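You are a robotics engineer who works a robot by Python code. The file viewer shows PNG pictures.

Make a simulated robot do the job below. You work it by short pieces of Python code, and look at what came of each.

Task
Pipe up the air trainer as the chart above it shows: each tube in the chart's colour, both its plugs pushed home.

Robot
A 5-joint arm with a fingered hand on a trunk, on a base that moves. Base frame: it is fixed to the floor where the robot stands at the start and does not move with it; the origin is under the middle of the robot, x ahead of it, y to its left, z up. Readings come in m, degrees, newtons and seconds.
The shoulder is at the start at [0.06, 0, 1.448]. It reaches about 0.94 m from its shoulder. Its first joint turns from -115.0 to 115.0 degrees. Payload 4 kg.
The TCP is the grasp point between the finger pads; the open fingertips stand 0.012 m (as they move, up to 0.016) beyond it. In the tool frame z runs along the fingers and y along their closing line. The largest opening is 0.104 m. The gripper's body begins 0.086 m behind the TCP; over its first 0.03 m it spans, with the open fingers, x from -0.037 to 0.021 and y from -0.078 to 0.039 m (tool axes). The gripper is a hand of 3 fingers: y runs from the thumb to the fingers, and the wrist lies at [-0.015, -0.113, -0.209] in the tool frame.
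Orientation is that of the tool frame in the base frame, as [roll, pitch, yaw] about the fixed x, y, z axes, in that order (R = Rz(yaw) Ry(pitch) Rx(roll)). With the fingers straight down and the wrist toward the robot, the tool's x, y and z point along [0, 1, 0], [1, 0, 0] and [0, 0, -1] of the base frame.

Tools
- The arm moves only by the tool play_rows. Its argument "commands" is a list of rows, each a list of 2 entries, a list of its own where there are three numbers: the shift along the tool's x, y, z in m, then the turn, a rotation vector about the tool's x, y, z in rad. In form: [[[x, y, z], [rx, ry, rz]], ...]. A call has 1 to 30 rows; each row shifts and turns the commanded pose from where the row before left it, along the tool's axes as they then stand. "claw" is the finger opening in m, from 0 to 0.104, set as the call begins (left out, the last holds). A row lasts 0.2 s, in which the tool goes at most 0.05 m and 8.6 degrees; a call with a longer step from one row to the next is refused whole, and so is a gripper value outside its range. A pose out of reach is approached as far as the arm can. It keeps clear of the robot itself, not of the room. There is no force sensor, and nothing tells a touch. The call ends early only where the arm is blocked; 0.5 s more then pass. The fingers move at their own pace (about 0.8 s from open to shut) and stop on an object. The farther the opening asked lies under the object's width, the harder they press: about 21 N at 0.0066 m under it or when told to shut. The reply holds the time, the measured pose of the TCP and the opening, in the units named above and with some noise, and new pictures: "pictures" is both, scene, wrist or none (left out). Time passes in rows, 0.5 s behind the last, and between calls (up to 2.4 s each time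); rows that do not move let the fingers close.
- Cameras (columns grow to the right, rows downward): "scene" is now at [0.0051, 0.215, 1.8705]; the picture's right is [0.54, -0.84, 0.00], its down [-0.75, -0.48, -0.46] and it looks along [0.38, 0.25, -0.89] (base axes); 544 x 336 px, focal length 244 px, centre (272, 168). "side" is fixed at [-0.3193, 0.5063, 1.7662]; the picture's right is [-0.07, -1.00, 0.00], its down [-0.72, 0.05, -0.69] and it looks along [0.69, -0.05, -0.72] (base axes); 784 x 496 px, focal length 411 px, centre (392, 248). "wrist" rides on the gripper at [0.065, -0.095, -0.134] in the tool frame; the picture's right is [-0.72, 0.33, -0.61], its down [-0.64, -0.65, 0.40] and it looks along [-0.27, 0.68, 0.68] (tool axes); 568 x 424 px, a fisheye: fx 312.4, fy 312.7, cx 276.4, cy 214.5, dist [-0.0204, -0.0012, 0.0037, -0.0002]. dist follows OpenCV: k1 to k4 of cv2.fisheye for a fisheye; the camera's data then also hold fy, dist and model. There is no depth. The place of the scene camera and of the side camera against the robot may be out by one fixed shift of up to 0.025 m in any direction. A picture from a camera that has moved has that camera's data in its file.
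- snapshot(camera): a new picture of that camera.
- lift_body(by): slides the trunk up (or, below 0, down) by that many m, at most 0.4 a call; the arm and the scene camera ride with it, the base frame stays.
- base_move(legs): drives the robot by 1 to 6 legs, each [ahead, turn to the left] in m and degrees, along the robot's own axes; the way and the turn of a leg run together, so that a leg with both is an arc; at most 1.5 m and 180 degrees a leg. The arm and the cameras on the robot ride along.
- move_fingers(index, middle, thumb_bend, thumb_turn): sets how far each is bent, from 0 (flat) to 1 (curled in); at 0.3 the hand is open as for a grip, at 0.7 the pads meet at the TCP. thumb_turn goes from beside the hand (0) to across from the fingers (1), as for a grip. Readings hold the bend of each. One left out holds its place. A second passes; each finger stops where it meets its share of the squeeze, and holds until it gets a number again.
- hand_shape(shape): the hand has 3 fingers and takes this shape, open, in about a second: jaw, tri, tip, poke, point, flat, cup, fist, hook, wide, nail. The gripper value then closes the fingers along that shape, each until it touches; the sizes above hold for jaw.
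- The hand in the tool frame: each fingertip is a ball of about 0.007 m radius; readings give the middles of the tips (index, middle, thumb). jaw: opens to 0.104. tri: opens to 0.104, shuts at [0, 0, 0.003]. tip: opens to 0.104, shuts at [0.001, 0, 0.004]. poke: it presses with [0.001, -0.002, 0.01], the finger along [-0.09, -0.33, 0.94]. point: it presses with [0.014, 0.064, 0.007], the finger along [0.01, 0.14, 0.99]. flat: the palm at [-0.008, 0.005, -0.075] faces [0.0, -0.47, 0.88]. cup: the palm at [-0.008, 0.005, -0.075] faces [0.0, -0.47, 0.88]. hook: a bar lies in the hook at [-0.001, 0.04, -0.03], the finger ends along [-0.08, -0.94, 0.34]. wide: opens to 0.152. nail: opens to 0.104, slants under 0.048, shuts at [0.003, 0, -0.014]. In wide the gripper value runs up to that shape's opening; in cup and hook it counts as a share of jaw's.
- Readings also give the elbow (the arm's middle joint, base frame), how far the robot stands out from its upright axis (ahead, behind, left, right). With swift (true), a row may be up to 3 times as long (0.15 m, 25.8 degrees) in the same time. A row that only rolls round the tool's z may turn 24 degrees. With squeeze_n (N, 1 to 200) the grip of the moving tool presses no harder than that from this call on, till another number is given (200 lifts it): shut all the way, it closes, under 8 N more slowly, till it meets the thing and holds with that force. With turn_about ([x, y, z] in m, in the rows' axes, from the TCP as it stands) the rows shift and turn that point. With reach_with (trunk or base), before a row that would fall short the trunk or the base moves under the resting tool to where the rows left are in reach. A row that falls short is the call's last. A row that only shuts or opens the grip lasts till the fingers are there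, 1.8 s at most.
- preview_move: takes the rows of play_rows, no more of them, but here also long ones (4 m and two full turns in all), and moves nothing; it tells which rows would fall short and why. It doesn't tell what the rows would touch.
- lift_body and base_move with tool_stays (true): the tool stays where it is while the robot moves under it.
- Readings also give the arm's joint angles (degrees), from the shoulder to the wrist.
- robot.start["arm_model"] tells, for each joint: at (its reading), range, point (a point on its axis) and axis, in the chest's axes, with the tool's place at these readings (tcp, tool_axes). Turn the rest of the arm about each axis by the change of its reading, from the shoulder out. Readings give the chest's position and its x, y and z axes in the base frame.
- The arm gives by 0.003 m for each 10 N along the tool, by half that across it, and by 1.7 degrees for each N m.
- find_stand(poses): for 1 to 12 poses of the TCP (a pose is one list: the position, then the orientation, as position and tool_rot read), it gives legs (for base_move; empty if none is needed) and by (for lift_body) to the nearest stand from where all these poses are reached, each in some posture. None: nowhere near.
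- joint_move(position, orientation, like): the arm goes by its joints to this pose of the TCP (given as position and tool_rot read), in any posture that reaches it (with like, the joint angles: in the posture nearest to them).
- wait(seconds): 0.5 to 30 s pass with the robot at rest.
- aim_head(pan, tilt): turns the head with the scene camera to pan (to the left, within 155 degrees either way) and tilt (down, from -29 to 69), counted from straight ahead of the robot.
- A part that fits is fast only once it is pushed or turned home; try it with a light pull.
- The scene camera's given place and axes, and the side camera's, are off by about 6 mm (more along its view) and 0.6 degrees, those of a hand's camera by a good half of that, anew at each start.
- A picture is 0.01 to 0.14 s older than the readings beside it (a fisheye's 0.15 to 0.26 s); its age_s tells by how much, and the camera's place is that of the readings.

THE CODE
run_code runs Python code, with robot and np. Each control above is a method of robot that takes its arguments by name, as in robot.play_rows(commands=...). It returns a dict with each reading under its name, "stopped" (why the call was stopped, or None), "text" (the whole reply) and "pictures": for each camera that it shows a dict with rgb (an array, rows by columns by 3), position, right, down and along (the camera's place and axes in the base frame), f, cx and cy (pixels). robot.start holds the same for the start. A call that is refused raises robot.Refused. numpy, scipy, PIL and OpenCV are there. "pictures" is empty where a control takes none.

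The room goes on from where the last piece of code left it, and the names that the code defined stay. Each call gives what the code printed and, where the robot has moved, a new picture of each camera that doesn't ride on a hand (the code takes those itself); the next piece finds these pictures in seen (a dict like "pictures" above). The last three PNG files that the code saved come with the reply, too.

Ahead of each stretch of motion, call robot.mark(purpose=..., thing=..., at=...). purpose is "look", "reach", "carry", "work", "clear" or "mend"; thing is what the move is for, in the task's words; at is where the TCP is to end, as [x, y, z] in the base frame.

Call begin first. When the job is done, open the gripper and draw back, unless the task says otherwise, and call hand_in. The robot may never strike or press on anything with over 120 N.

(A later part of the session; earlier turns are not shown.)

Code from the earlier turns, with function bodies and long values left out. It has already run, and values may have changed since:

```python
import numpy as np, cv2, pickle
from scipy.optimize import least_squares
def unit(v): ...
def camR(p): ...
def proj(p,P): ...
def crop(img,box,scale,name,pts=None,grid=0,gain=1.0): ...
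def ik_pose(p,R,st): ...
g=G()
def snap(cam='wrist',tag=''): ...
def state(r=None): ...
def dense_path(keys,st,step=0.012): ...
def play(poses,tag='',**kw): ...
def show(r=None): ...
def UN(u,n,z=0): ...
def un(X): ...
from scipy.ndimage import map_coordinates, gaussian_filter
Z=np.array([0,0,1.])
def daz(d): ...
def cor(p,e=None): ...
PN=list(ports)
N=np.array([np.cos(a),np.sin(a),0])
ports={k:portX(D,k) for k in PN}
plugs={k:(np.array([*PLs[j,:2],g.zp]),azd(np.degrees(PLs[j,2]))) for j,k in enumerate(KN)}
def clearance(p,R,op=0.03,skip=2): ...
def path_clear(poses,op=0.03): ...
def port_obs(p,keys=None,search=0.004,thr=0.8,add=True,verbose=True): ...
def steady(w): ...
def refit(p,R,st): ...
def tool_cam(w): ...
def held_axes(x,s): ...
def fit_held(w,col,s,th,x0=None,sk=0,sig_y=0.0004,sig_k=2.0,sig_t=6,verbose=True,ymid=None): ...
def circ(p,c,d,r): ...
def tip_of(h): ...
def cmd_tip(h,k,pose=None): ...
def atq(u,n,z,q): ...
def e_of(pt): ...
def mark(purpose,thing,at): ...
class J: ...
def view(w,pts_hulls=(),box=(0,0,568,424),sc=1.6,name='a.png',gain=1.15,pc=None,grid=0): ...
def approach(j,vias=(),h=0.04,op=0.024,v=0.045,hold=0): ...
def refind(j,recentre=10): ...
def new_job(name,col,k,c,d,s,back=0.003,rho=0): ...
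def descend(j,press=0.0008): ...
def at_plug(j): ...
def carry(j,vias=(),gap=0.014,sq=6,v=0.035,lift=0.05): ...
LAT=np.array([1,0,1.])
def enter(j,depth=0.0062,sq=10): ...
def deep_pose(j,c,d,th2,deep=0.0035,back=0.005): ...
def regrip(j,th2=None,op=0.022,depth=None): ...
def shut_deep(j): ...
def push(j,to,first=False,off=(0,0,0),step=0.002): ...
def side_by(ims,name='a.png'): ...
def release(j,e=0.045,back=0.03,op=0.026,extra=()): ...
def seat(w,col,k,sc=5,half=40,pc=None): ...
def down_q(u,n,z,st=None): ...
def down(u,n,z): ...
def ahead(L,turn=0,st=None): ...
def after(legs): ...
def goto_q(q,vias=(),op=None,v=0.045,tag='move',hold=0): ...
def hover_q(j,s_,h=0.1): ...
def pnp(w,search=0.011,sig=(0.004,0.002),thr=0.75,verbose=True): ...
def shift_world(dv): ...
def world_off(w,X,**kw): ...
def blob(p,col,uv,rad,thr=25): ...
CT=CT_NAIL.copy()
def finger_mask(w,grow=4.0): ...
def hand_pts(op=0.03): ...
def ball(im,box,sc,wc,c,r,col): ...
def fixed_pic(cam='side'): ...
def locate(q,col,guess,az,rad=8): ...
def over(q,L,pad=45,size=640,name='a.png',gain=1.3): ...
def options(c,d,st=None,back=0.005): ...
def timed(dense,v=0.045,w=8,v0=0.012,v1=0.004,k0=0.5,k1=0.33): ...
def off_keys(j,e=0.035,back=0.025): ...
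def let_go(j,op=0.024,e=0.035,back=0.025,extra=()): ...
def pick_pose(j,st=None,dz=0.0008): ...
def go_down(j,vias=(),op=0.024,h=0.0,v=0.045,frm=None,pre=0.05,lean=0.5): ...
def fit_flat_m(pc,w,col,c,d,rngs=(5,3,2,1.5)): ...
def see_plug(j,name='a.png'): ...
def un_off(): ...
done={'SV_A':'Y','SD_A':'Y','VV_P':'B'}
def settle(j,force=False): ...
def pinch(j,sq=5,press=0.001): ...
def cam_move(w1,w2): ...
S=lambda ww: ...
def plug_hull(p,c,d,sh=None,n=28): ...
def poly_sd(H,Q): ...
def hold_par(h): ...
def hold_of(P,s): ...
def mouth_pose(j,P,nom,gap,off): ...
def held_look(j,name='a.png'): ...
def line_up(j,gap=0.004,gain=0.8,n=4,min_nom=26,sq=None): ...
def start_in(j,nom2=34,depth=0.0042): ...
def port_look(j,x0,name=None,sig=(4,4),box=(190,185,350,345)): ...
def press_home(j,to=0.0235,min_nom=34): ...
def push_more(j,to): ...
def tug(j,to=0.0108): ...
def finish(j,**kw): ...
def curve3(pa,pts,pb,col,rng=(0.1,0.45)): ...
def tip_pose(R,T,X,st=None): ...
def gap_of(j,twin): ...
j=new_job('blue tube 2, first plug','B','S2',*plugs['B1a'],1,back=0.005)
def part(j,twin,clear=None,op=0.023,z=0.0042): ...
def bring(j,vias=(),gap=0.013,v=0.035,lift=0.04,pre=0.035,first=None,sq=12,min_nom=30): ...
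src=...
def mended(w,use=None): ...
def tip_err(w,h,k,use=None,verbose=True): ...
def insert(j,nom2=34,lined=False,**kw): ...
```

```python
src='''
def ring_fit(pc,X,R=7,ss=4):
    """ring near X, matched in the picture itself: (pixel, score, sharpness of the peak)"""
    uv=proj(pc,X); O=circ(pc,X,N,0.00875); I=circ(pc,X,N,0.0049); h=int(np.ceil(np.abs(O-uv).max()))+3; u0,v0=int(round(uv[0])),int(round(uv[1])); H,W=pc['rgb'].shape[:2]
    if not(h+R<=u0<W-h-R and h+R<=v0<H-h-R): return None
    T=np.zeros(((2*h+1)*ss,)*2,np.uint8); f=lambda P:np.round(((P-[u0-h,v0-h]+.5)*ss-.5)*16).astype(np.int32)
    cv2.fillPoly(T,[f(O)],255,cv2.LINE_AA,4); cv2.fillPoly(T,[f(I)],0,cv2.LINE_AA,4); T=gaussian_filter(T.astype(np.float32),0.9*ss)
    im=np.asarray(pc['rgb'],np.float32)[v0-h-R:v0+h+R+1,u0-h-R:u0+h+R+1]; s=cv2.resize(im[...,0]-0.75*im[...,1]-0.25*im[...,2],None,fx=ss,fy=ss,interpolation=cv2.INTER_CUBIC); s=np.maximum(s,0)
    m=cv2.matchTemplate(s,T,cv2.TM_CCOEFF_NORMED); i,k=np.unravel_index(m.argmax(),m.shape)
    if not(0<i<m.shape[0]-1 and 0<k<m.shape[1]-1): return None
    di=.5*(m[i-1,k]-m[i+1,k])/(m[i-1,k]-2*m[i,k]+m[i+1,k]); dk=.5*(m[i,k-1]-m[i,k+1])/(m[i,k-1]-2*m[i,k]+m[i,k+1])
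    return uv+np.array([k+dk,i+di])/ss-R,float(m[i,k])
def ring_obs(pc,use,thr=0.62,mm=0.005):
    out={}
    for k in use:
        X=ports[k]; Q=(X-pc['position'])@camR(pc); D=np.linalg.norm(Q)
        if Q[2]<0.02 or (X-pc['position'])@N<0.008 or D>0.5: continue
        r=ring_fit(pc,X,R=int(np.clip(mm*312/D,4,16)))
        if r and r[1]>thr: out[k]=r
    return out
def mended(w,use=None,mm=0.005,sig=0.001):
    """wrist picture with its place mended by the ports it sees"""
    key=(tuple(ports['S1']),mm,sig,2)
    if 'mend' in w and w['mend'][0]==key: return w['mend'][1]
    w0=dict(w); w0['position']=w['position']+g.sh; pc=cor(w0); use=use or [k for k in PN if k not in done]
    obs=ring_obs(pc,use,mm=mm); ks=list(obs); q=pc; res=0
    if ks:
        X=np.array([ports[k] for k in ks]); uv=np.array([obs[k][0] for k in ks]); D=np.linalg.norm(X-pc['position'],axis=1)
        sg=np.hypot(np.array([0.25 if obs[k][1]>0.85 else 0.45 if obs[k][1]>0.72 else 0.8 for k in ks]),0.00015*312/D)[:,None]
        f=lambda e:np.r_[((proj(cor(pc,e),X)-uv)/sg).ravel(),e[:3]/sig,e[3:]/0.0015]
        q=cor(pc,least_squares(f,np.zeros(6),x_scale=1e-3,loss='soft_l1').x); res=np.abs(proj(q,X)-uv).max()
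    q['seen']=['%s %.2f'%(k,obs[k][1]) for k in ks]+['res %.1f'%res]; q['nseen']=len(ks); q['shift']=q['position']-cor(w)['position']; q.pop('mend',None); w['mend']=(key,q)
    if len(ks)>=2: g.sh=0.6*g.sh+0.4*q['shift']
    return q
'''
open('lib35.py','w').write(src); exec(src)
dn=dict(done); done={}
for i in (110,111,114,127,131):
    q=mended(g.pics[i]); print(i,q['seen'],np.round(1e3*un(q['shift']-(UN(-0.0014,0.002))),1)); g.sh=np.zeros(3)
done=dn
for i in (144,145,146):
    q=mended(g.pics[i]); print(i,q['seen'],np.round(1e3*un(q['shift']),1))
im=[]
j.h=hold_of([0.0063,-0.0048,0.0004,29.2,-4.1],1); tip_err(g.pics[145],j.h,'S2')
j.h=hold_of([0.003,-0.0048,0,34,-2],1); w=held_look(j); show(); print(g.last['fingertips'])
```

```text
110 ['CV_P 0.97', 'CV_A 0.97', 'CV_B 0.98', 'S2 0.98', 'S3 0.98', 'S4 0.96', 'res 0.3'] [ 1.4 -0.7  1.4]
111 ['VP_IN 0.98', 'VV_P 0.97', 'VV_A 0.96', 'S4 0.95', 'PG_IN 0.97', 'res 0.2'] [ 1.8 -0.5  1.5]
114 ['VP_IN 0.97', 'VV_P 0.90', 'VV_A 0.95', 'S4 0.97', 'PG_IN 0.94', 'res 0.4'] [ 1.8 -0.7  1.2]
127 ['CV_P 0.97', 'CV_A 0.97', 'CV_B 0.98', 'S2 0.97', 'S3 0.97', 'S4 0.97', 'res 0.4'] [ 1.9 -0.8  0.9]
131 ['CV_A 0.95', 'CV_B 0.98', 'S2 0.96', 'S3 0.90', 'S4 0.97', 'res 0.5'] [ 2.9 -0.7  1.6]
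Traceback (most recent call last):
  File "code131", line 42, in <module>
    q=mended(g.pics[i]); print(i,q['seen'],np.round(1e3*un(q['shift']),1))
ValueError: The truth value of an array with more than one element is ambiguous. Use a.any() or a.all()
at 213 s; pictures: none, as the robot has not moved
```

```python
for p in g.pics: p.pop('mend',None)
print(done)
for i in (144,145,146):
    q=mended(g.pics[i]); print(i,q['seen'],np.round(1e3*un(q['shift']),1))
j.h=hold_of([0.0063,-0.0048,0.0004,29.2,-4.1],1); tip_err(g.pics[145],j.h,'S2')
j.h=hold_of([0.003,-0.0048,0,34,-2],1); w=held_look(j); show(); print(g.last['fingertips'])
```

```text
{'SV_A': 'Y', 'SD_A': 'Y', 'VV_P': 'B', 'S3': 'B'}
144 ['CV_P 0.98', 'S1 0.98', 'S2 0.97', 'S4 0.96', 'res 0.4'] [0.  1.6 1.1]
145 ['CV_P 0.98', 'S1 0.96', 'S2 0.85', 'S4 0.95', 'res 0.3'] [1.1 1.6 1. ]
146 ['CV_P 0.99', 'S2 0.87', 'S4 0.95', 'res 0.3'] [0.3 1.2 0.5]
   pic 145 tip-port mm [ 0.4 -0.9 -0.5] cmd [ 1.4 -3.8 -2.3] az -2.0 el -0.6 ['CV_P 0.98', 'S1 0.96', 'S2 0.85', 'S4 0.95', 'res 0.3'] true-read [1.1 1.6 1. ]
held: along 2.6 up -4.6 y -0.6 tilt 31.7 skew -1.9 n 93 rms 0.36 w 0.0051
   pic 147 tip-port mm [2.1 0.4 2. ] cmd [2.8 0.7 0.4] az -2.7 el 0.8 ['CV_P 0.99', 'S2 0.88', 'S4 0.96', 'res 0.3'] true-read [0.2 1.2 0.6]
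t 213.1 tcp unz [-0.1804  0.7388  0.8314] err mm (u,n,z) [ 0.4 -2.5  1.1] rot err [-0.18  0.07  0.24] w 0.0051 q [-41.8  79.2  49.3  24.3  83.6] chest [ -0.2875   0.4918 -36.5548   1.2001]
[[0.0043, 0.0085, -0.0127], [-0.0077, -0.0015, -0.0578], [0.0046, -0.0136, -0.0151]]
at 213 s; pictures: a.png
```

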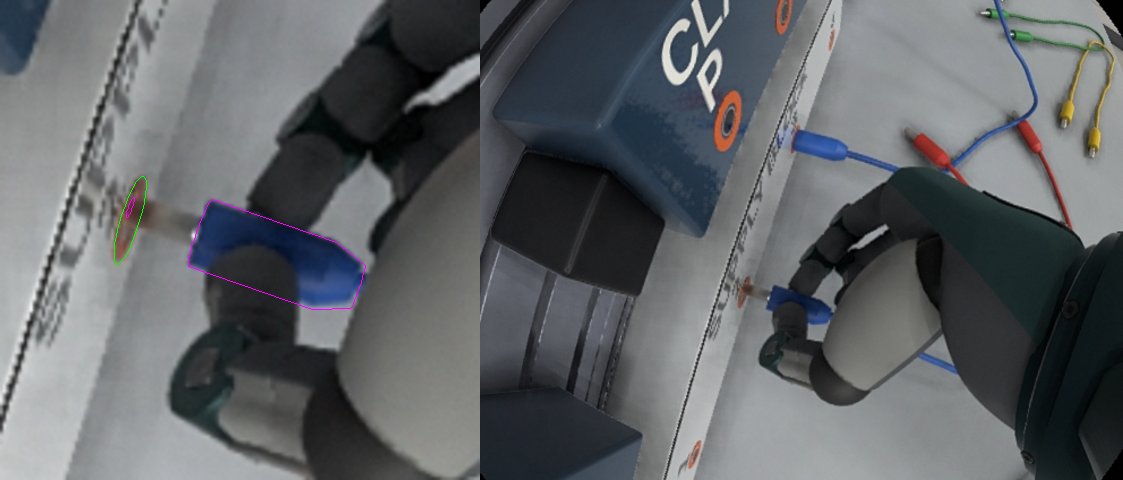

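```python
src='''
def absorb():
    """move the map by the lasting offset between readings and pictures"""
    v=g.sh*[1,1,0]
    if np.linalg.norm(v)>0.0007: shift_world(-v); g.sh=g.sh-v; return un(v)
    return np.zeros(3)
def insert(j,nom2=34,lined=False,**kw):
    ims=[j.im]
    if not lined:
        if np.any(absorb()): j.e=tip_err(j.w,j.h,j.k,verbose=False)
        line_up(j,**kw); ims.append(j.im)
    if j.n<30 or j.rms>0.42 or np.abs(j.e*LAT).max()>0.0032 or j.e[1]>-0.0005 or mended(j.w)['nseen']<2: print('CHECK the line-up'); side_by(ims); return False
    old=j.off.copy(); j.off=(cmd_tip(j.h,j.k)-j.e)*LAT; j.off=old+0.85*(j.off-old); g.off=0.5*g.off+0.5*j.off; print('off',np.round(1e3*j.off,1)); start_in(j,nom2); ims.append(j.im)
    if j.xi[0]<0.0025 or np.abs(j.xi[1:3]).max()>9 or j.n<30 or (j.hp[0]-CT)@e_of(j.hp[1])<-0.0075: print('CHECK the entry'); side_by(ims); return False
    return seat_it(j,ims)
def seat_it(j,ims=None,**kw):
    ims=ims or [j.im]; press_home(j,**kw); ims.append(j.im)
    if j.xi[0]>0.0132 and j.n>30:
        tug(j); ims.append(j.im)
        if j.xi[0]>0.0131: done[j.k]=j.col; print('HOME',j.k)
    side_by([i.resize((380,380)) for i in ims[-4:]]); return j.k in done
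'''
open('lib36.py','w').write(src); exec(src)
absorb(); j.e=tip_err(j.w,j.h,j.k); st=state()
P=hold_par(j.h); j.off=(cmd_tip(j.h,j.k)-j.e)*LAT; j.off[2]+=0.0005; j.nom=33; P[0]+=0.001
mark('mend',j.name+' at '+j.k,mouth_pose(j,P,j.nom,0.003,j.off)[0])
back=refit(g.cmd[0]-0.0035*N,g.cmd[1],st); goal=mouth_pose(j,P,j.nom,0.003,j.off)
play([back,goal,goal,goal],'back off '+j.k,pictures='none'); w=held_look(j); show()
```

```text
world shifted by mm [-0.3 -1.1  0. ] total [ 2.  -1.8  0. ]
   pic 147 tip-port mm [2.1 0.4 2. ] cmd [3.1 1.8 0.4] az -2.7 el 0.8 ['CV_P 0.99', 'S2 0.88', 'S4 0.96', 'res 0.3'] true-read [-0.1  0.   0.6]
held: along 3.8 up -5.9 y -0.0 tilt 30.2 skew 1.8 n 87 rms 0.21 w 0.0050
   pic 148 tip-port mm [ 2.2 -1.4 -0.9] cmd [ 3.  -2.7 -2.7] az -4.5 el 0.6 ['CV_P 0.98', 'S1 0.98', 'S2 0.92', 'S4 0.96', 'res 0.4'] true-read [0.6 0.9 1.1]
t 214.0 tcp unz [-0.1822  0.7352  0.828 ] err mm (u,n,z) [-0.5 -0.1 -0.6] rot err [-0.07  0.11 -0.02] w 0.005 q [-41.6  78.3  51.7  21.9  81.1] chest [ -0.2869   0.4921 -36.5341   1.2001]
at 214 s; pictures: scene, side, a.png
```

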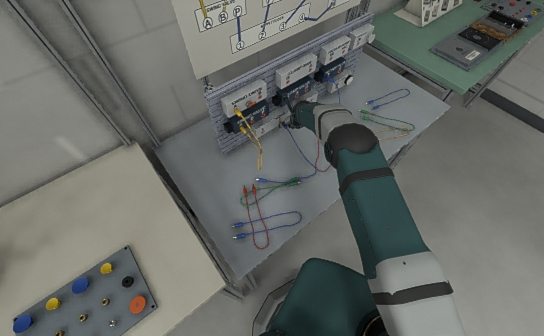

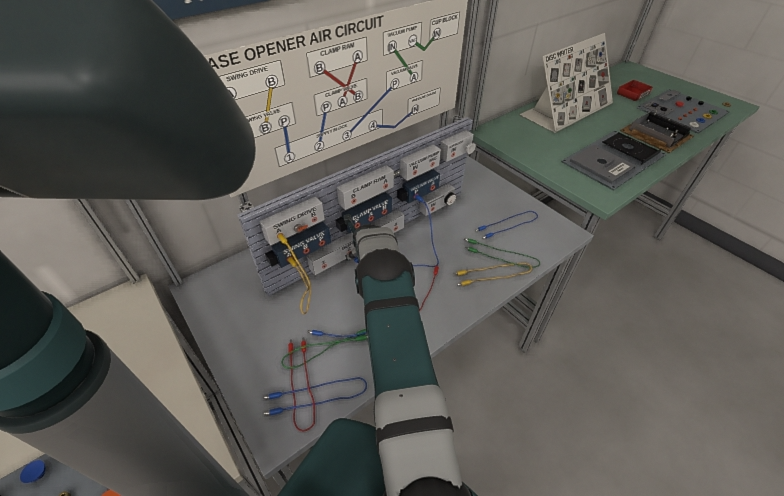

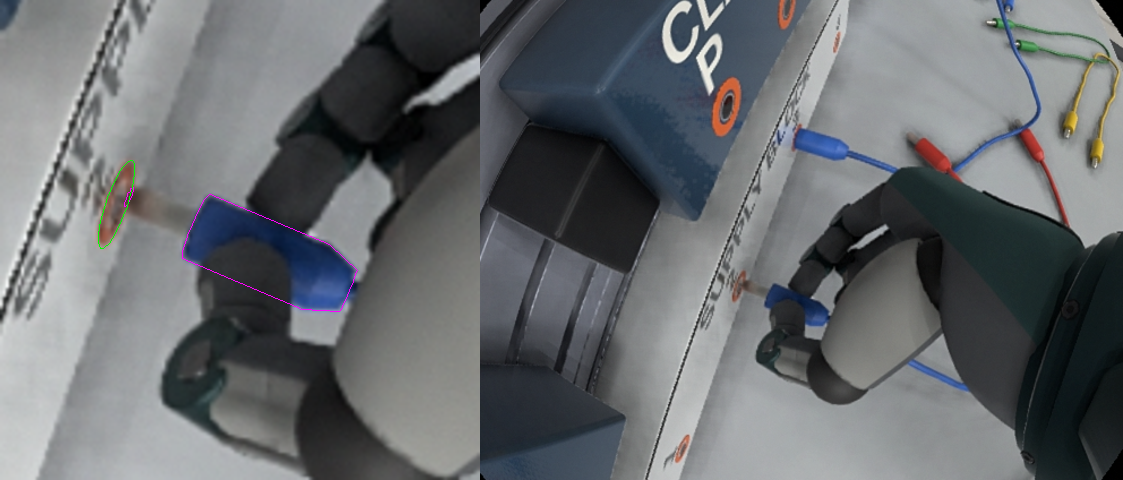

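```python
print(g.last['fingertips']); j.off=(cmd_tip(j.h,j.k)-j.e)*LAT; j.off[2]=-0.0012; print(j.off)
P=hold_par(j.h); j.nom=33; goal=mouth_pose(j,P,j.nom,0.0028,j.off); play([goal],'centre '+j.k,pictures='none')
w=start_in(j); show(); print(g.last['fingertips']); j.im.save('a.png')
```

```text
[[0.0035, 0.0084, -0.0129], [-0.0077, -0.0015, -0.0578], [0.0055, -0.0126, -0.0145]]
[ 0.0008 -0.     -0.0012]
min clearance table 0.044 panel 0.020
pic 149 S2 depth 1.6 mm az -1.4 el -2.8 off [-0.1 -0.1] n 91 rms 0.29 sd [0.2 0.4 1.3]
    ['CV_P 0.99', 'S1 0.98', 'S2 0.84', 'S4 0.96', 'res 0.3'] in tool: along 3.0 up -5.1 y -0.6 tilt 35.7 skew 4.1
t 216.0 tcp unz [-0.1817  0.7412  0.8303] err mm (u,n,z) [-0.2 -1.5 -0.3] rot err [-0.05  0.36  0.  ] w 0.005 q [-41.9  77.8  53.6  16.9  78.1] chest [ -0.2872   0.4918 -36.5628   1.2001]
[[0.0026, 0.0084, -0.0126], [-0.0077, -0.0015, -0.0578], [0.0039, -0.0133, -0.0154]]
at 216 s; pictures: scene, side, a.png
```

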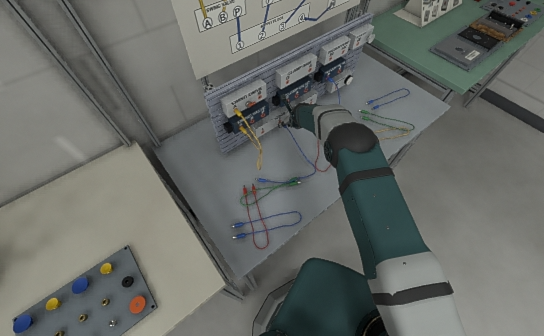

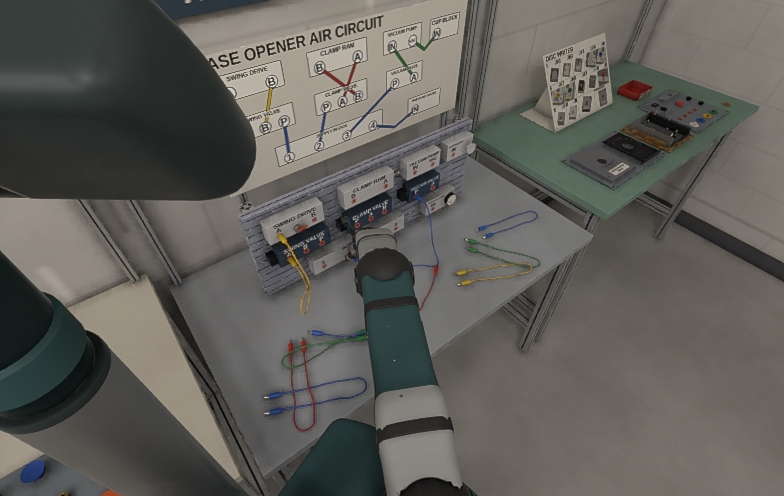

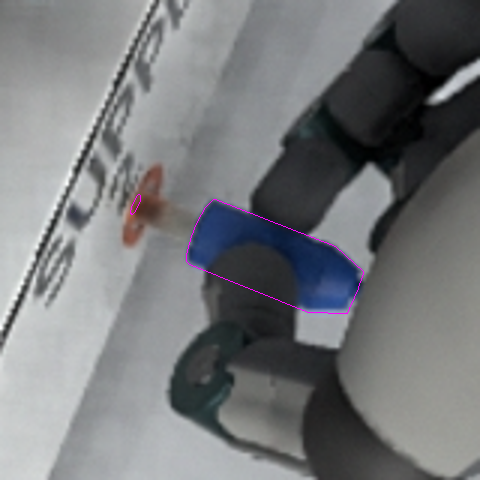

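```python
for i in (145,147,148,149):
    ww=g.pics[i]
    for sk,sig in ((0,5),):
        x,E=fit_held(ww,'B',1,32,x0=np.r_[j.hp[0],33,0],ymid=0.0,sig_y=0.002,sk=sk,sig_k=sig,sig_t=20); tip_err(ww,held_axes(x,1),'S2')
w=steady(snap()); x,E=fit_held(w,'B',1,32,x0=np.r_[j.hp[0],33,0],ymid=0.0,sig_y=0.002,sk=0,sig_k=5,sig_t=20); tip_err(w,held_axes(x,1),'S2')
box=(215,232,275,282)
side_by([crop(g.pics[i]['rgb'],box,8,None,gain=1.5) for i in (132,148)]+[crop(w['rgb'],box,8,None,gain=1.5)])
```

```text
held: along 3.6 up -5.6 y -0.3 mm, tilt 27.4 skew -5.4, n 101 rms 0.21, sd [0.4 0.6 0.7 1.7 1.2]
   pic 145 tip-port mm [ 0.4 -0.7  0.9] cmd [ 1.7 -2.6 -0.8] az -1.8 el 1.6 ['CV_P 0.99', 'S1 0.97', 'S2 0.85', 'S4 0.95', 'res 0.4'] true-read [0.8 0.5 1. ]
held: along 0.0 up -3.6 y -2.0 mm, tilt 30.1 skew -2.8, n 94 rms 0.36, sd [0.5 0.6 0.8 2.2 1.7]
   pic 147 tip-port mm [1.8 0.2 5. ] cmd [2.8 1.6 3.4] az -2.8 el 2.5 ['CV_P 0.99', 'S2 0.88', 'S4 0.96', 'res 0.3'] true-read [-0.1  0.   0.6]
held: along 1.5 up -6.7 y 0.3 mm, tilt 33.3 skew 4.1, n 86 rms 0.16, sd [0.4 0.7 0.9 1.9 1.3]
   pic 148 tip-port mm [ 2.5 -1.6 -3. ] cmd [ 3.3 -2.9 -4.8] az -5.1 el -3.2 ['CV_P 0.98', 'S1 0.98', 'S2 0.92', 'S4 0.96', 'res 0.4'] true-read [0.6 0.9 1.1]
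held: along 1.7 up -5.3 y -0.7 mm, tilt 36.8 skew 5.1, n 91 rms 0.31, sd [0.4 0.7 0.8 2.1 1.4]
   pic 149 tip-port mm [ 0.   1.5 -0.7] cmd [ 1.3  3.1 -1.9] az -1.8 el -4.2 ['CV_P 0.99', 'S1 0.98', 'S2 0.84', 'S4 0.96', 'res 0.3'] true-read [-0.2 -0.5  0.3]
held: along 1.8 up -5.4 y -0.6 mm, tilt 37.0 skew 5.1, n 91 rms 0.30, sd [0.4 0.7 0.8 2.1 1.4]
   pic 150 tip-port mm [ 0.1  1.5 -0.9] cmd [ 1.3  3.2 -2.2] az -1.8 el -4.4 ['CV_P 0.99', 'S1 0.98', 'S2 0.84', 'S4 0.96', 'res 0.2'] true-read [-0.2 -0.5  0.3]
at 216 s; pictures: a.png
```

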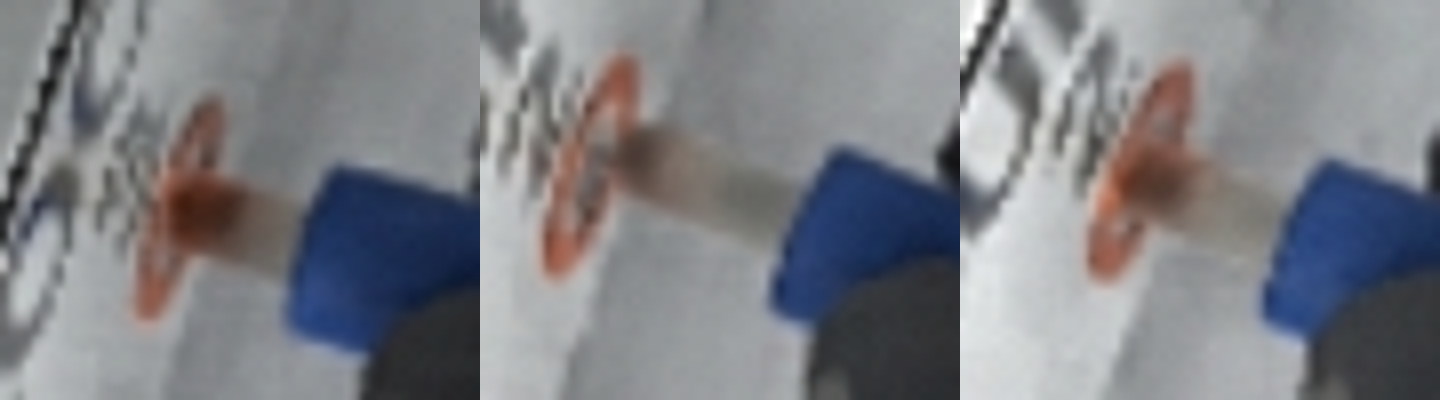

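```python
mark('work','push '+j.name+' home in '+j.k,g.cmd[0]+0.012*N)
p,R=g.cmd; poses=[refit(p+UN(0,dn_,dz),R,st) for dn_,dz in ((0,0.0005),(0,0.0008),(0.0015,0.0008),(0.003,0.0006),(0.0045,0.0003),(0.0045,0.0003),(0.0045,0.0003))]
play(poses,'push '+j.k,claw=0.0,squeeze_n=21,pictures='none'); show(); print(g.last['fingertips'])
w=port_look(j,(0.004,-1,-3,0,0),'a.png',sig=(8,8))
```

```text
t 217.7 tcp unz [-0.1811  0.746   0.8313] err mm (u,n,z) [ 0.5 -1.2  0.4] rot err [ 0.09 -0.08 -0.17] w 0.0042 q [-42.   78.6  52.2  17.2  78.3] chest [ -0.2869   0.4918 -36.5468   1.2001]
[[0.0033, 0.0092, -0.0132], [-0.0077, -0.0015, -0.0578], [0.0037, -0.0123, -0.0141]]
pic 151 S2 depth 7.1 mm az -0.0 el -2.8 off [ 0.2 -0.3] n 90 rms 0.32 sd [0.1 0.4 1.3]
    ['CV_P 0.99', 'S2 0.82', 'S4 0.96', 'res 0.4'] in tool: along 2.7 up -5.9 y -0.2 tilt 36.7 skew 2.9
at 218 s; pictures: scene, side, a.png
```

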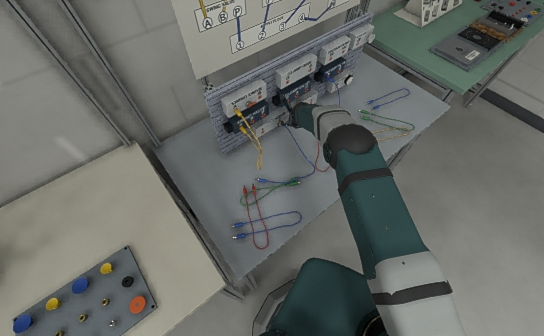

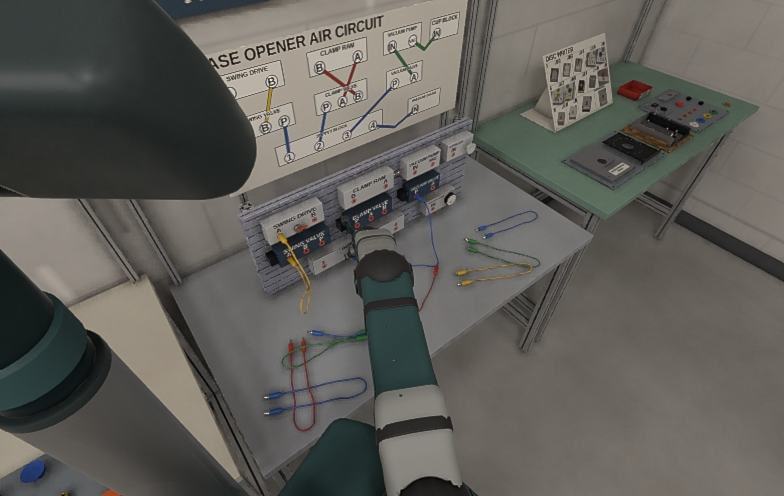

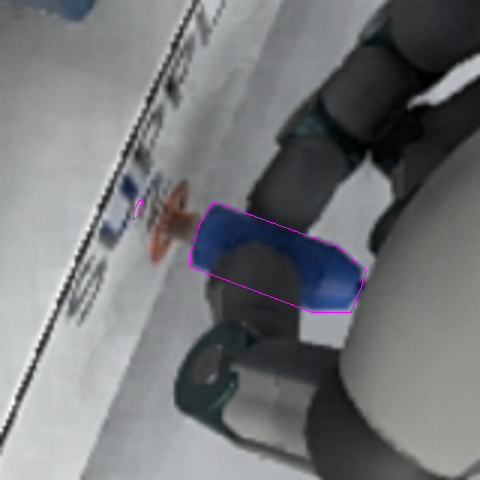

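```python
seat_it(j,to=0.0225)
q=fixed_pic(); r=locate(q,'B',(316,333),60); 
if r: plugs['B1b']=r; options(*r); over(q,[r],pad=70,name='b.png')
```

```text
off [ 0.4  0.  -1.6]
   behind cmd 5.4 mm, w 0.0051
pic 152 S2 depth 15.4 mm az 4.5 el 15.3 off [ 0.1 -0.5] n 82 rms 0.40 sd [0.1 0.5 1.1]
    ['CV_P 0.98', 'S2 0.62', 'S4 0.95', 'res 1.2'] in tool: along -1.4 up -9.3 y 1.3 tilt 24.5 skew -8.5
   ahead of cmd 4.7 mm, w 0.0037
pic 153 S2 depth 14.5 mm az -0.3 el 3.8 off [ 0.1 -1.2] n 70 rms 0.21 sd [0.2 0.7 2.4]
    ['CV_P 0.99', 'S2 0.72', 'S4 0.93', 'res 1.0'] in tool: along 1.0 up -8.4 y 1.1 tilt 33.2 skew 0.7
HOME S2
side 154 11 ports; shift unz mm [ 3.  -2.3  1.4] turn deg [-0.05  0.03  0.06] res 0.04
   B [-0.3989  0.6084  0.7868] az 47.0 rms 0.27 n 31
  s 1 tilt 23.7 [-55.  66. 106. -34.  36.] [0.006 3.    0.118 4.   ]
at 221 s; pictures: scene, side, a.png, b.png
```

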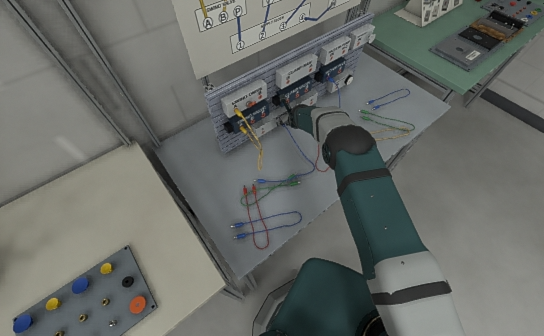

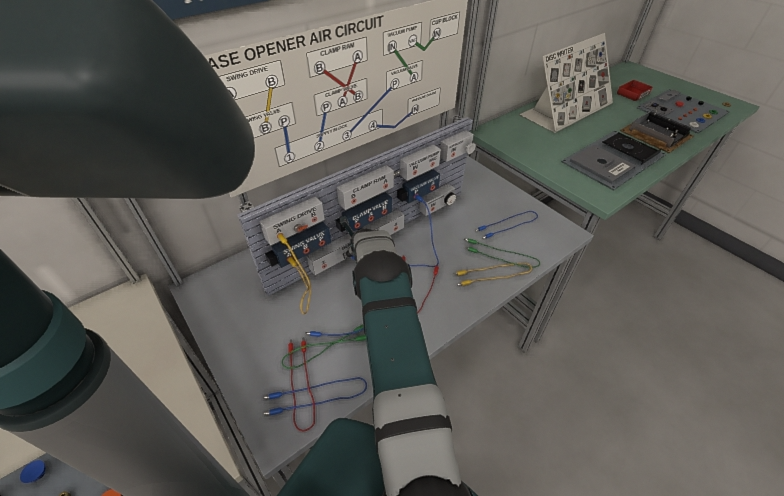

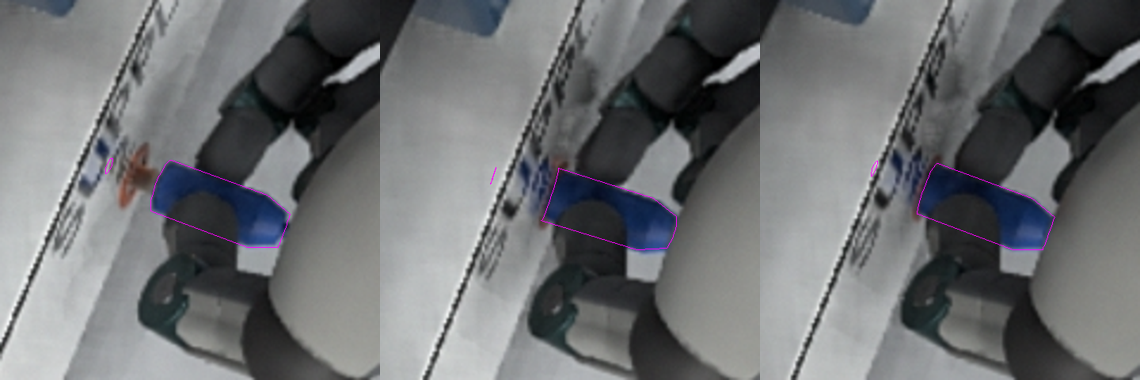

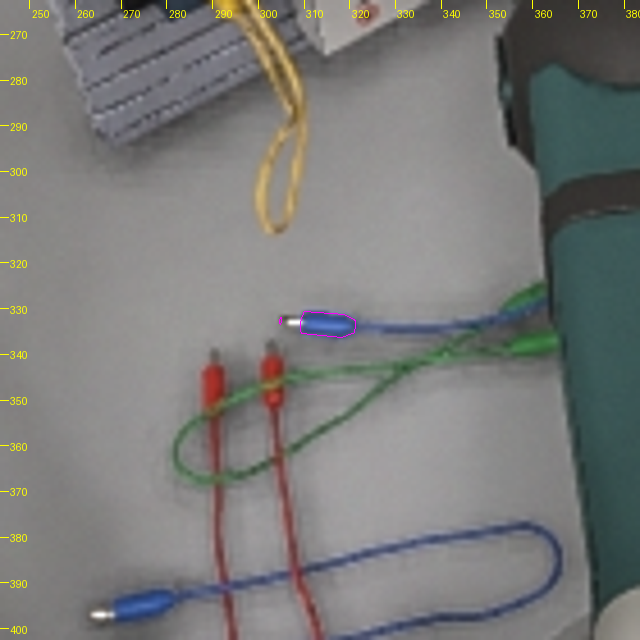

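```python
src='''
def go_down(j,vias=(),op=0.024,h=0.0,v=0.045,frm=None,pre=0.05,lean=0.5,**kw):
    """flow down round the plug (or to h over it); frm: a seated job to let go of first"""
    st=state(); p,R,q=pick_pose(j); print('tilt %.1f'%j.th,'q',np.round(q),'clear',np.array(clearance(p,R,op)))
    keys=off_keys(frm,**kw) if frm else [g.cmd]; hold=[keys[0]]*2 if frm else []; q0=ik_pose(*keys[-1],st)[0]
    keys+=[atq(u,n,z,q0+f*(q-q0)) for u,n,z,f in vias]; ax=unit(Z*(1-lean)-lean*R[:,2]); ax=ax/ax[2]
    keys+=[refit(p+ax*(h+pre),R,st)]+([refit(p+ax*0.02,R,st)] if h==0 else [])+[refit(p+ax*h,R,st)]
    poses=hold+timed(dense_path(keys,st,0.005),v=v,v0=0.006 if frm else 0.012,v1=0.003 if h==0 else 0.012); print(len(poses),path_clear(poses,op))
    mark('reach',j.name,p); play(poses+[poses[-1]]*3,'to '+j.name,claw=op,squeeze_n=5,pictures='none'); return see_plug(j)
'''
open('lib37.py','w').write(src); exec(src)
jp=j; j=new_job('blue tube 2, second plug','B','CV_P',*plugs['B1b'],1,back=0.0055)
w=go_down(j,vias=[(-0.23,0.60,0.86,0.6),(-0.33,0.565,0.835,1.0)],frm=jp,pre=0.035,lean=0.9,op=0.023); show()
```

```text
tilt 23.6 q [-55.  66. 105. -34.  36.] clear [0.005 3.    0.118 4.   ]
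19 min clearance table 0.005 panel 0.009
pic 155 off cmd mm [-0.8 -0.1  0.8] deg [-0.06 -0.04  0.23]
ports ['CV_P 0.97', 'CV_A 0.97', 'CV_B 0.96', 'S1 0.99', 'res 0.1'] true-read mm [-0.  -0.8  0.5]
plug [-0.3983  0.6094  0.7868] az 45.9 n 149 rms 0.29 moved [0.6 1.  0. ]
in tool: along 5.8 up -2.1 y 2.5 tilt 23.6 skew 1.2
t 225.5 tcp unz [-0.3972  0.6061  0.7732] err mm (u,n,z) [ 0.6 -1.3 -0.4] rot err [-0.14  0.03  0.22] w 0.0237 q [-55.4  65.8 105.4 -34.1  35.9] chest [ -0.2857   0.4928 -36.5548   1.1999]
at 226 s; pictures: scene, side, a.png
```

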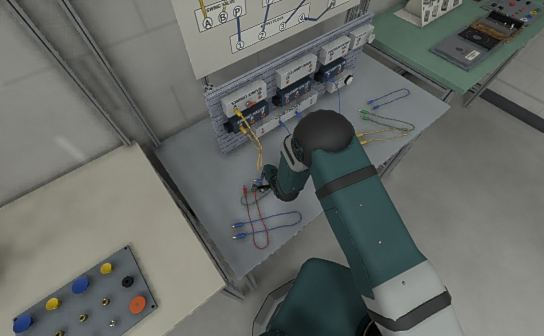

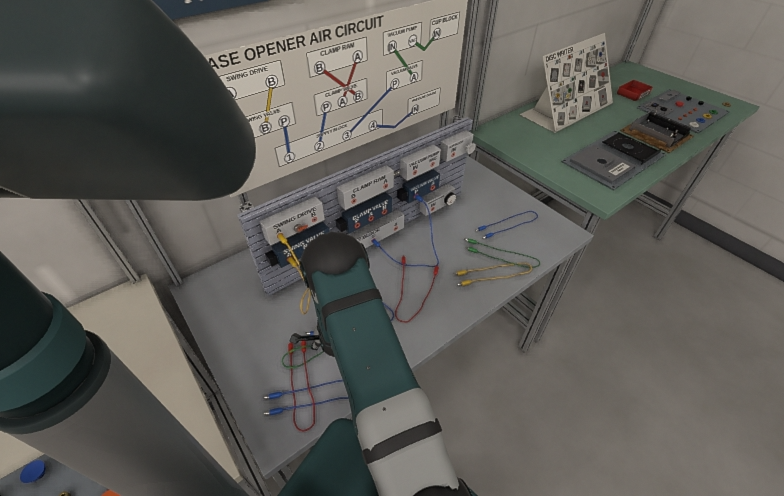

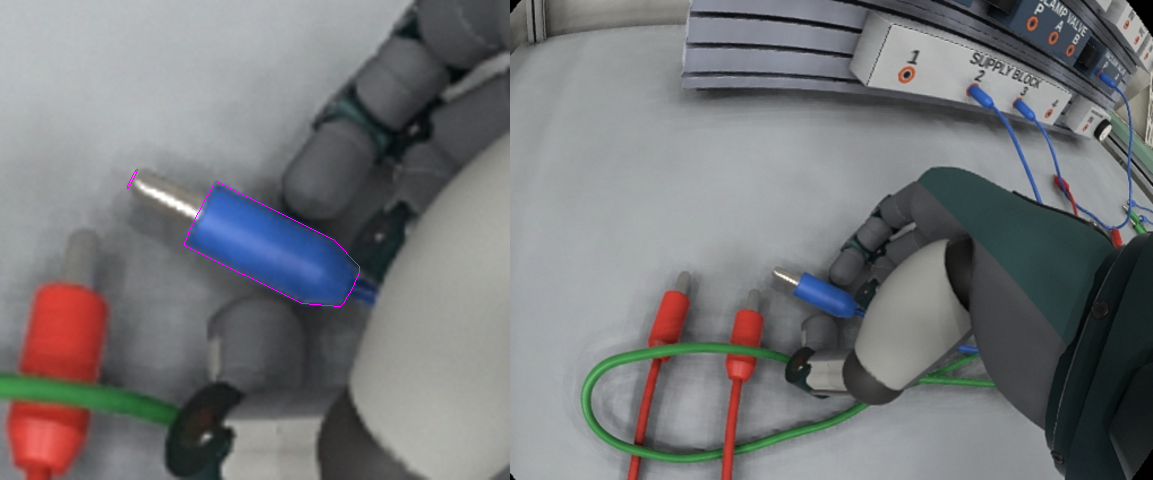

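```python
pinch(j); g.off=np.array([0,0,-0.0007])
w=bring(j,first=UN(0.008,-0.010,0.03),vias=[(-0.31,0.59,0.825,0.05),(-0.21,0.64,0.89,0.6)],pre=0.035,min_nom=28)
```

```text
eased 0.0 mm, closed to 0.0139
16 min clearance table 0.013 panel 0.023 q [-39.  68.  54.  31.  73.]
t 230.3 tcp unz [-0.1506  0.7222  0.9201] err mm (u,n,z) [-0.6  0.9 -0.3] rot err [-0.05 -0.31  0.22] w 0.0066 q [-39.   68.6  54.   31.1  73.3] chest [ -0.2856   0.4928 -36.5502   1.1999]
held: along 5.9 up -4.0 y 0.2 tilt 21.9 skew -4.6 n 110 rms 0.21 w 0.0066
   pic 156 tip-port mm [ -3.2 -12.2   0.9] cmd [ -2.3 -13.5  -0.2] az 1.8 el 7.6 ['CR_B 0.99', 'CV_P 0.98', 'CV_A 0.98', 'CV_B 0.96', 'S1 0.97', 'S4 0.96', 'PG_IN 0.91', 'res 0.5'] true-read [0.9 0.3 0.7]
at 230 s; pictures: scene, side, a.png
```

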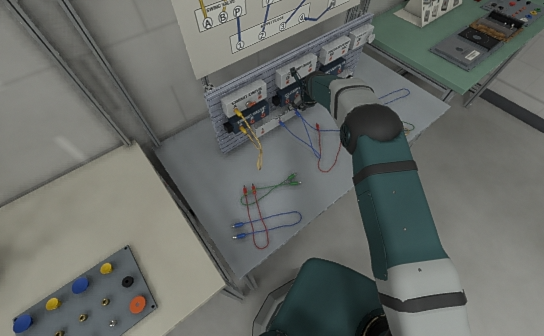

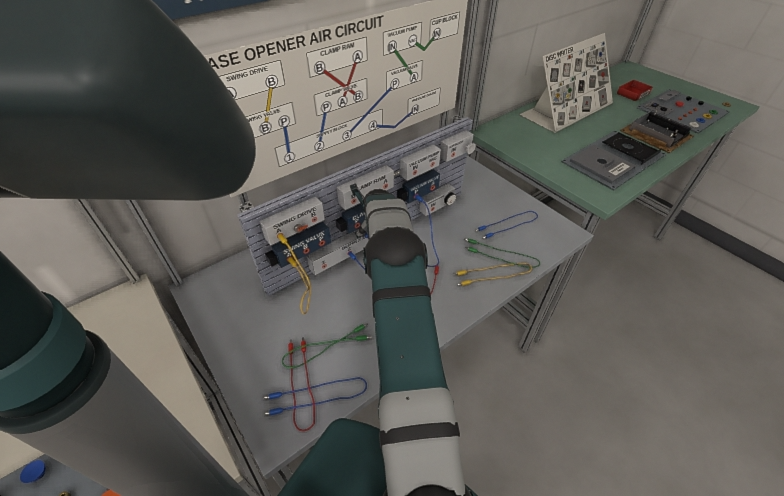

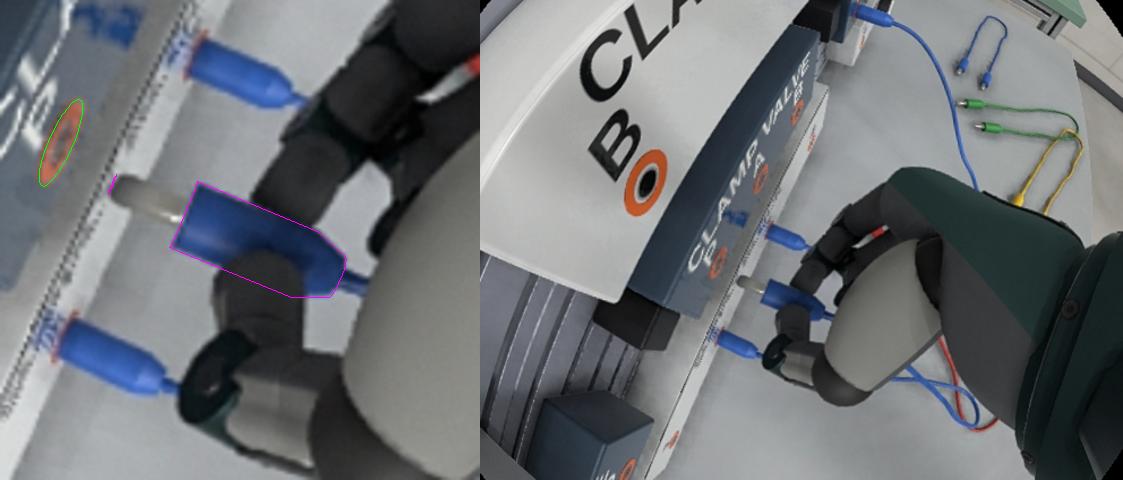

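```python
src='''
def nudge_in(j,by=0.0042):
    st=state(); p,R=g.cmd; poses=[refit(p+N*x,R,st) for x in (0,0,by/3,2*by/3,by,by,by)]
    play(poses,'push '+j.k,claw=0.0,squeeze_n=21,pictures='none'); return port_look(j,(j.xi[0]+0.003,j.xi[1],j.xi[2],0,0),sig=(8,8))
def insert(j,nom2=34,lined=False,**kw):
    ims=[j.im]
    if not lined:
        if np.any(absorb()): j.e=tip_err(j.w,j.h,j.k,verbose=False)
        line_up(j,**kw); ims.append(j.im)
    if j.n<30 or j.rms>0.42 or np.abs(j.e*LAT).max()>0.0032 or j.e[1]>-0.0005 or mended(j.w)['nseen']<2: print('CHECK the line-up'); side_by(ims); return False
    old=j.off.copy(); j.off=(cmd_tip(j.h,j.k)-j.e)*LAT; j.off=old+0.85*(j.off-old); g.off=0.5*g.off+0.5*j.off; print('off',np.round(1e3*j.off,1)); start_in(j,nom2); ims.append(j.im)
    ok=lambda:np.abs(j.xi[1:3]).max()<9 and np.abs(j.xi[3:]).max()<0.0012 and j.n>30 and (j.hp[0]-CT)@e_of(j.hp[1])>-0.0078
    if 0.0012<j.xi[0]<0.003 and ok(): nudge_in(j); ims.append(j.im)
    if j.xi[0]<0.003 or not ok(): print('CHECK the entry'); side_by([i.resize((380,380)) for i in ims]); return False
    return seat_it(j,ims)
'''
open('lib38.py','w').write(src); exec(src)
insert(j,min_nom=27)
```

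```text
min clearance table 0.135 panel 0.004
held: along 5.9 up -3.9 y 0.2 tilt 22.0 skew -4.7 n 111 rms 0.19 w 0.0066
   pic 157 tip-port mm [-0.2 -3.   0.7] cmd [ 0.6 -4.  -0.8] az -2.3 el 4.5 ['CR_B 0.98', 'CV_P 0.95', 'CV_A 0.95', 'CV_B 0.92', 'S1 0.93', 'S4 0.67', 'PG_IN 0.88', 'res 2.2'] true-read [0.6 0.3 1.2]
off [ 0.8  0.  -1.4]
min clearance table 0.134 panel -0.002
pic 158 CV_P depth 4.5 mm az 1.8 el 2.0 off [ 0.2 -0.2] n 109 rms 0.28 sd [0.1 0.3 1.1]
    ['CR_B 0.99', 'CV_P 0.90', 'CV_A 0.96', 'CV_B 0.95', 'S1 0.97', 'S4 0.90', 'PG_IN 0.93', 'res 0.3'] in tool: along 5.4 up -4.1 y 0.2 tilt 33.4 skew -7.3
off [ 0.2 -0.  -0.8]
   behind cmd 5.6 mm, w 0.0066
pic 159 CV_P depth 14.3 mm az 1.0 el 6.2 off [0.3 0.1] n 106 rms 0.40 sd [0.1 0.3 1.1]
    ['CR_B 0.98', 'CV_P 0.63', 'CV_A 0.90', 'CV_B 0.92', 'PG_IN 0.91', 'res 0.7'] in tool: along 0.6 up -4.5 y 0.9 tilt 29.3 skew -7.6
   ahead of cmd 3.1 mm, w 0.0056
pic 160 CV_P depth 14.1 mm az -1.2 el 6.6 off [-0.2 -0.1] n 96 rms 0.41 sd [0.1 0.3 1.7]
    ['CR_B 0.99', 'CV_P 0.67', 'CV_A 0.95', 'CV_B 0.92', 'S4 0.64', 'PG_IN 0.81', 'res 2.5'] in tool: along 3.6 up -5.1 y 1.1 tilt 27.8 skew -5.6
HOME CV_P
at 237 s; pictures: scene, side, a.png
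```

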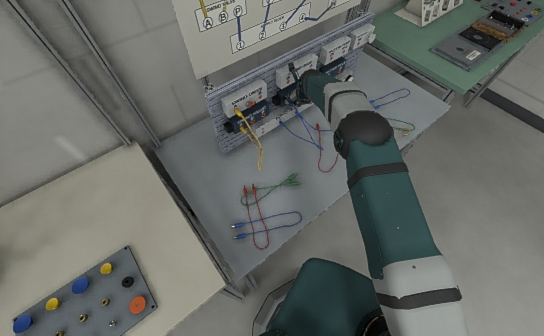

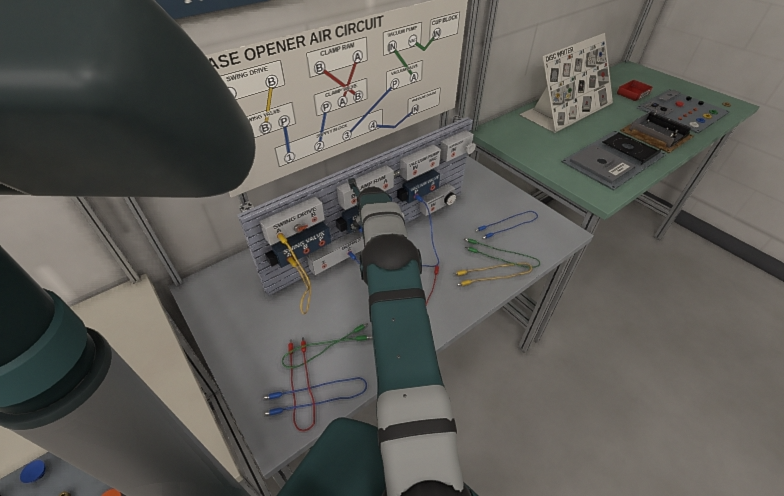

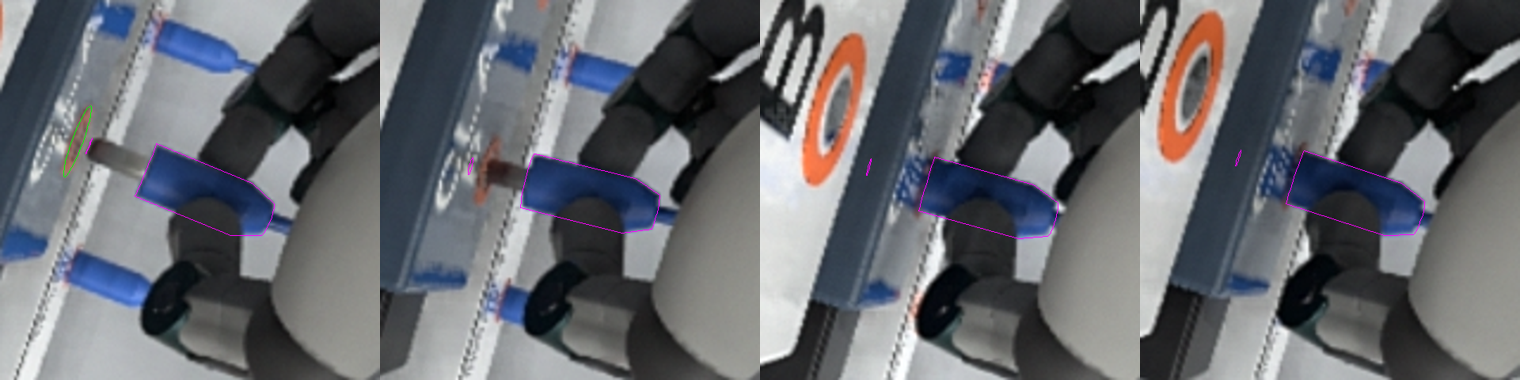

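```python
sds=[snap('side') for i in range(4)]; avg=np.mean([np.asarray(p['rgb'],float) for p in sds],0)
scs=[snap('scene') for i in range(4)]; avs=np.mean([np.asarray(p['rgb'],float) for p in scs],0)
side_by([crop(avg,(255,315,385,440),6.4,None,grid=10,gain=1.3),crop(avs,(222,165,312,255),800/90,None,grid=10,gain=1.3)])
X=UN(-0.50,0.46,g.zp); L=[]
for p in g.pics:
    if p['cam']=='wrist':
        Q=(X-p['position'])@camR(p); uv=proj(p,X)
        if Q[2]>0 and 20<uv[0]<548 and 20<uv[1]<404: L.append((round(float(np.linalg.norm(Q)),2),p['id'],np.round(uv).tolist()))
print(sorted(L)[:12])
```

```text
[(0.17, 66, [163.0, 96.0]), (0.19, 70, [193.0, 86.0]), (0.21, 57, [180.0, 72.0]), (0.22, 39, [235.0, 66.0]), (0.24, 37, [207.0, 83.0]), (0.26, 68, [121.0, 118.0]), (0.28, 50, [245.0, 45.0]), (0.29, 59, [144.0, 121.0]), (0.31, 40, [121.0, 85.0]), (0.41, 42, [58.0, 46.0]), (0.41, 71, [158.0, 100.0])]
at 237 s; pictures: a.png
```

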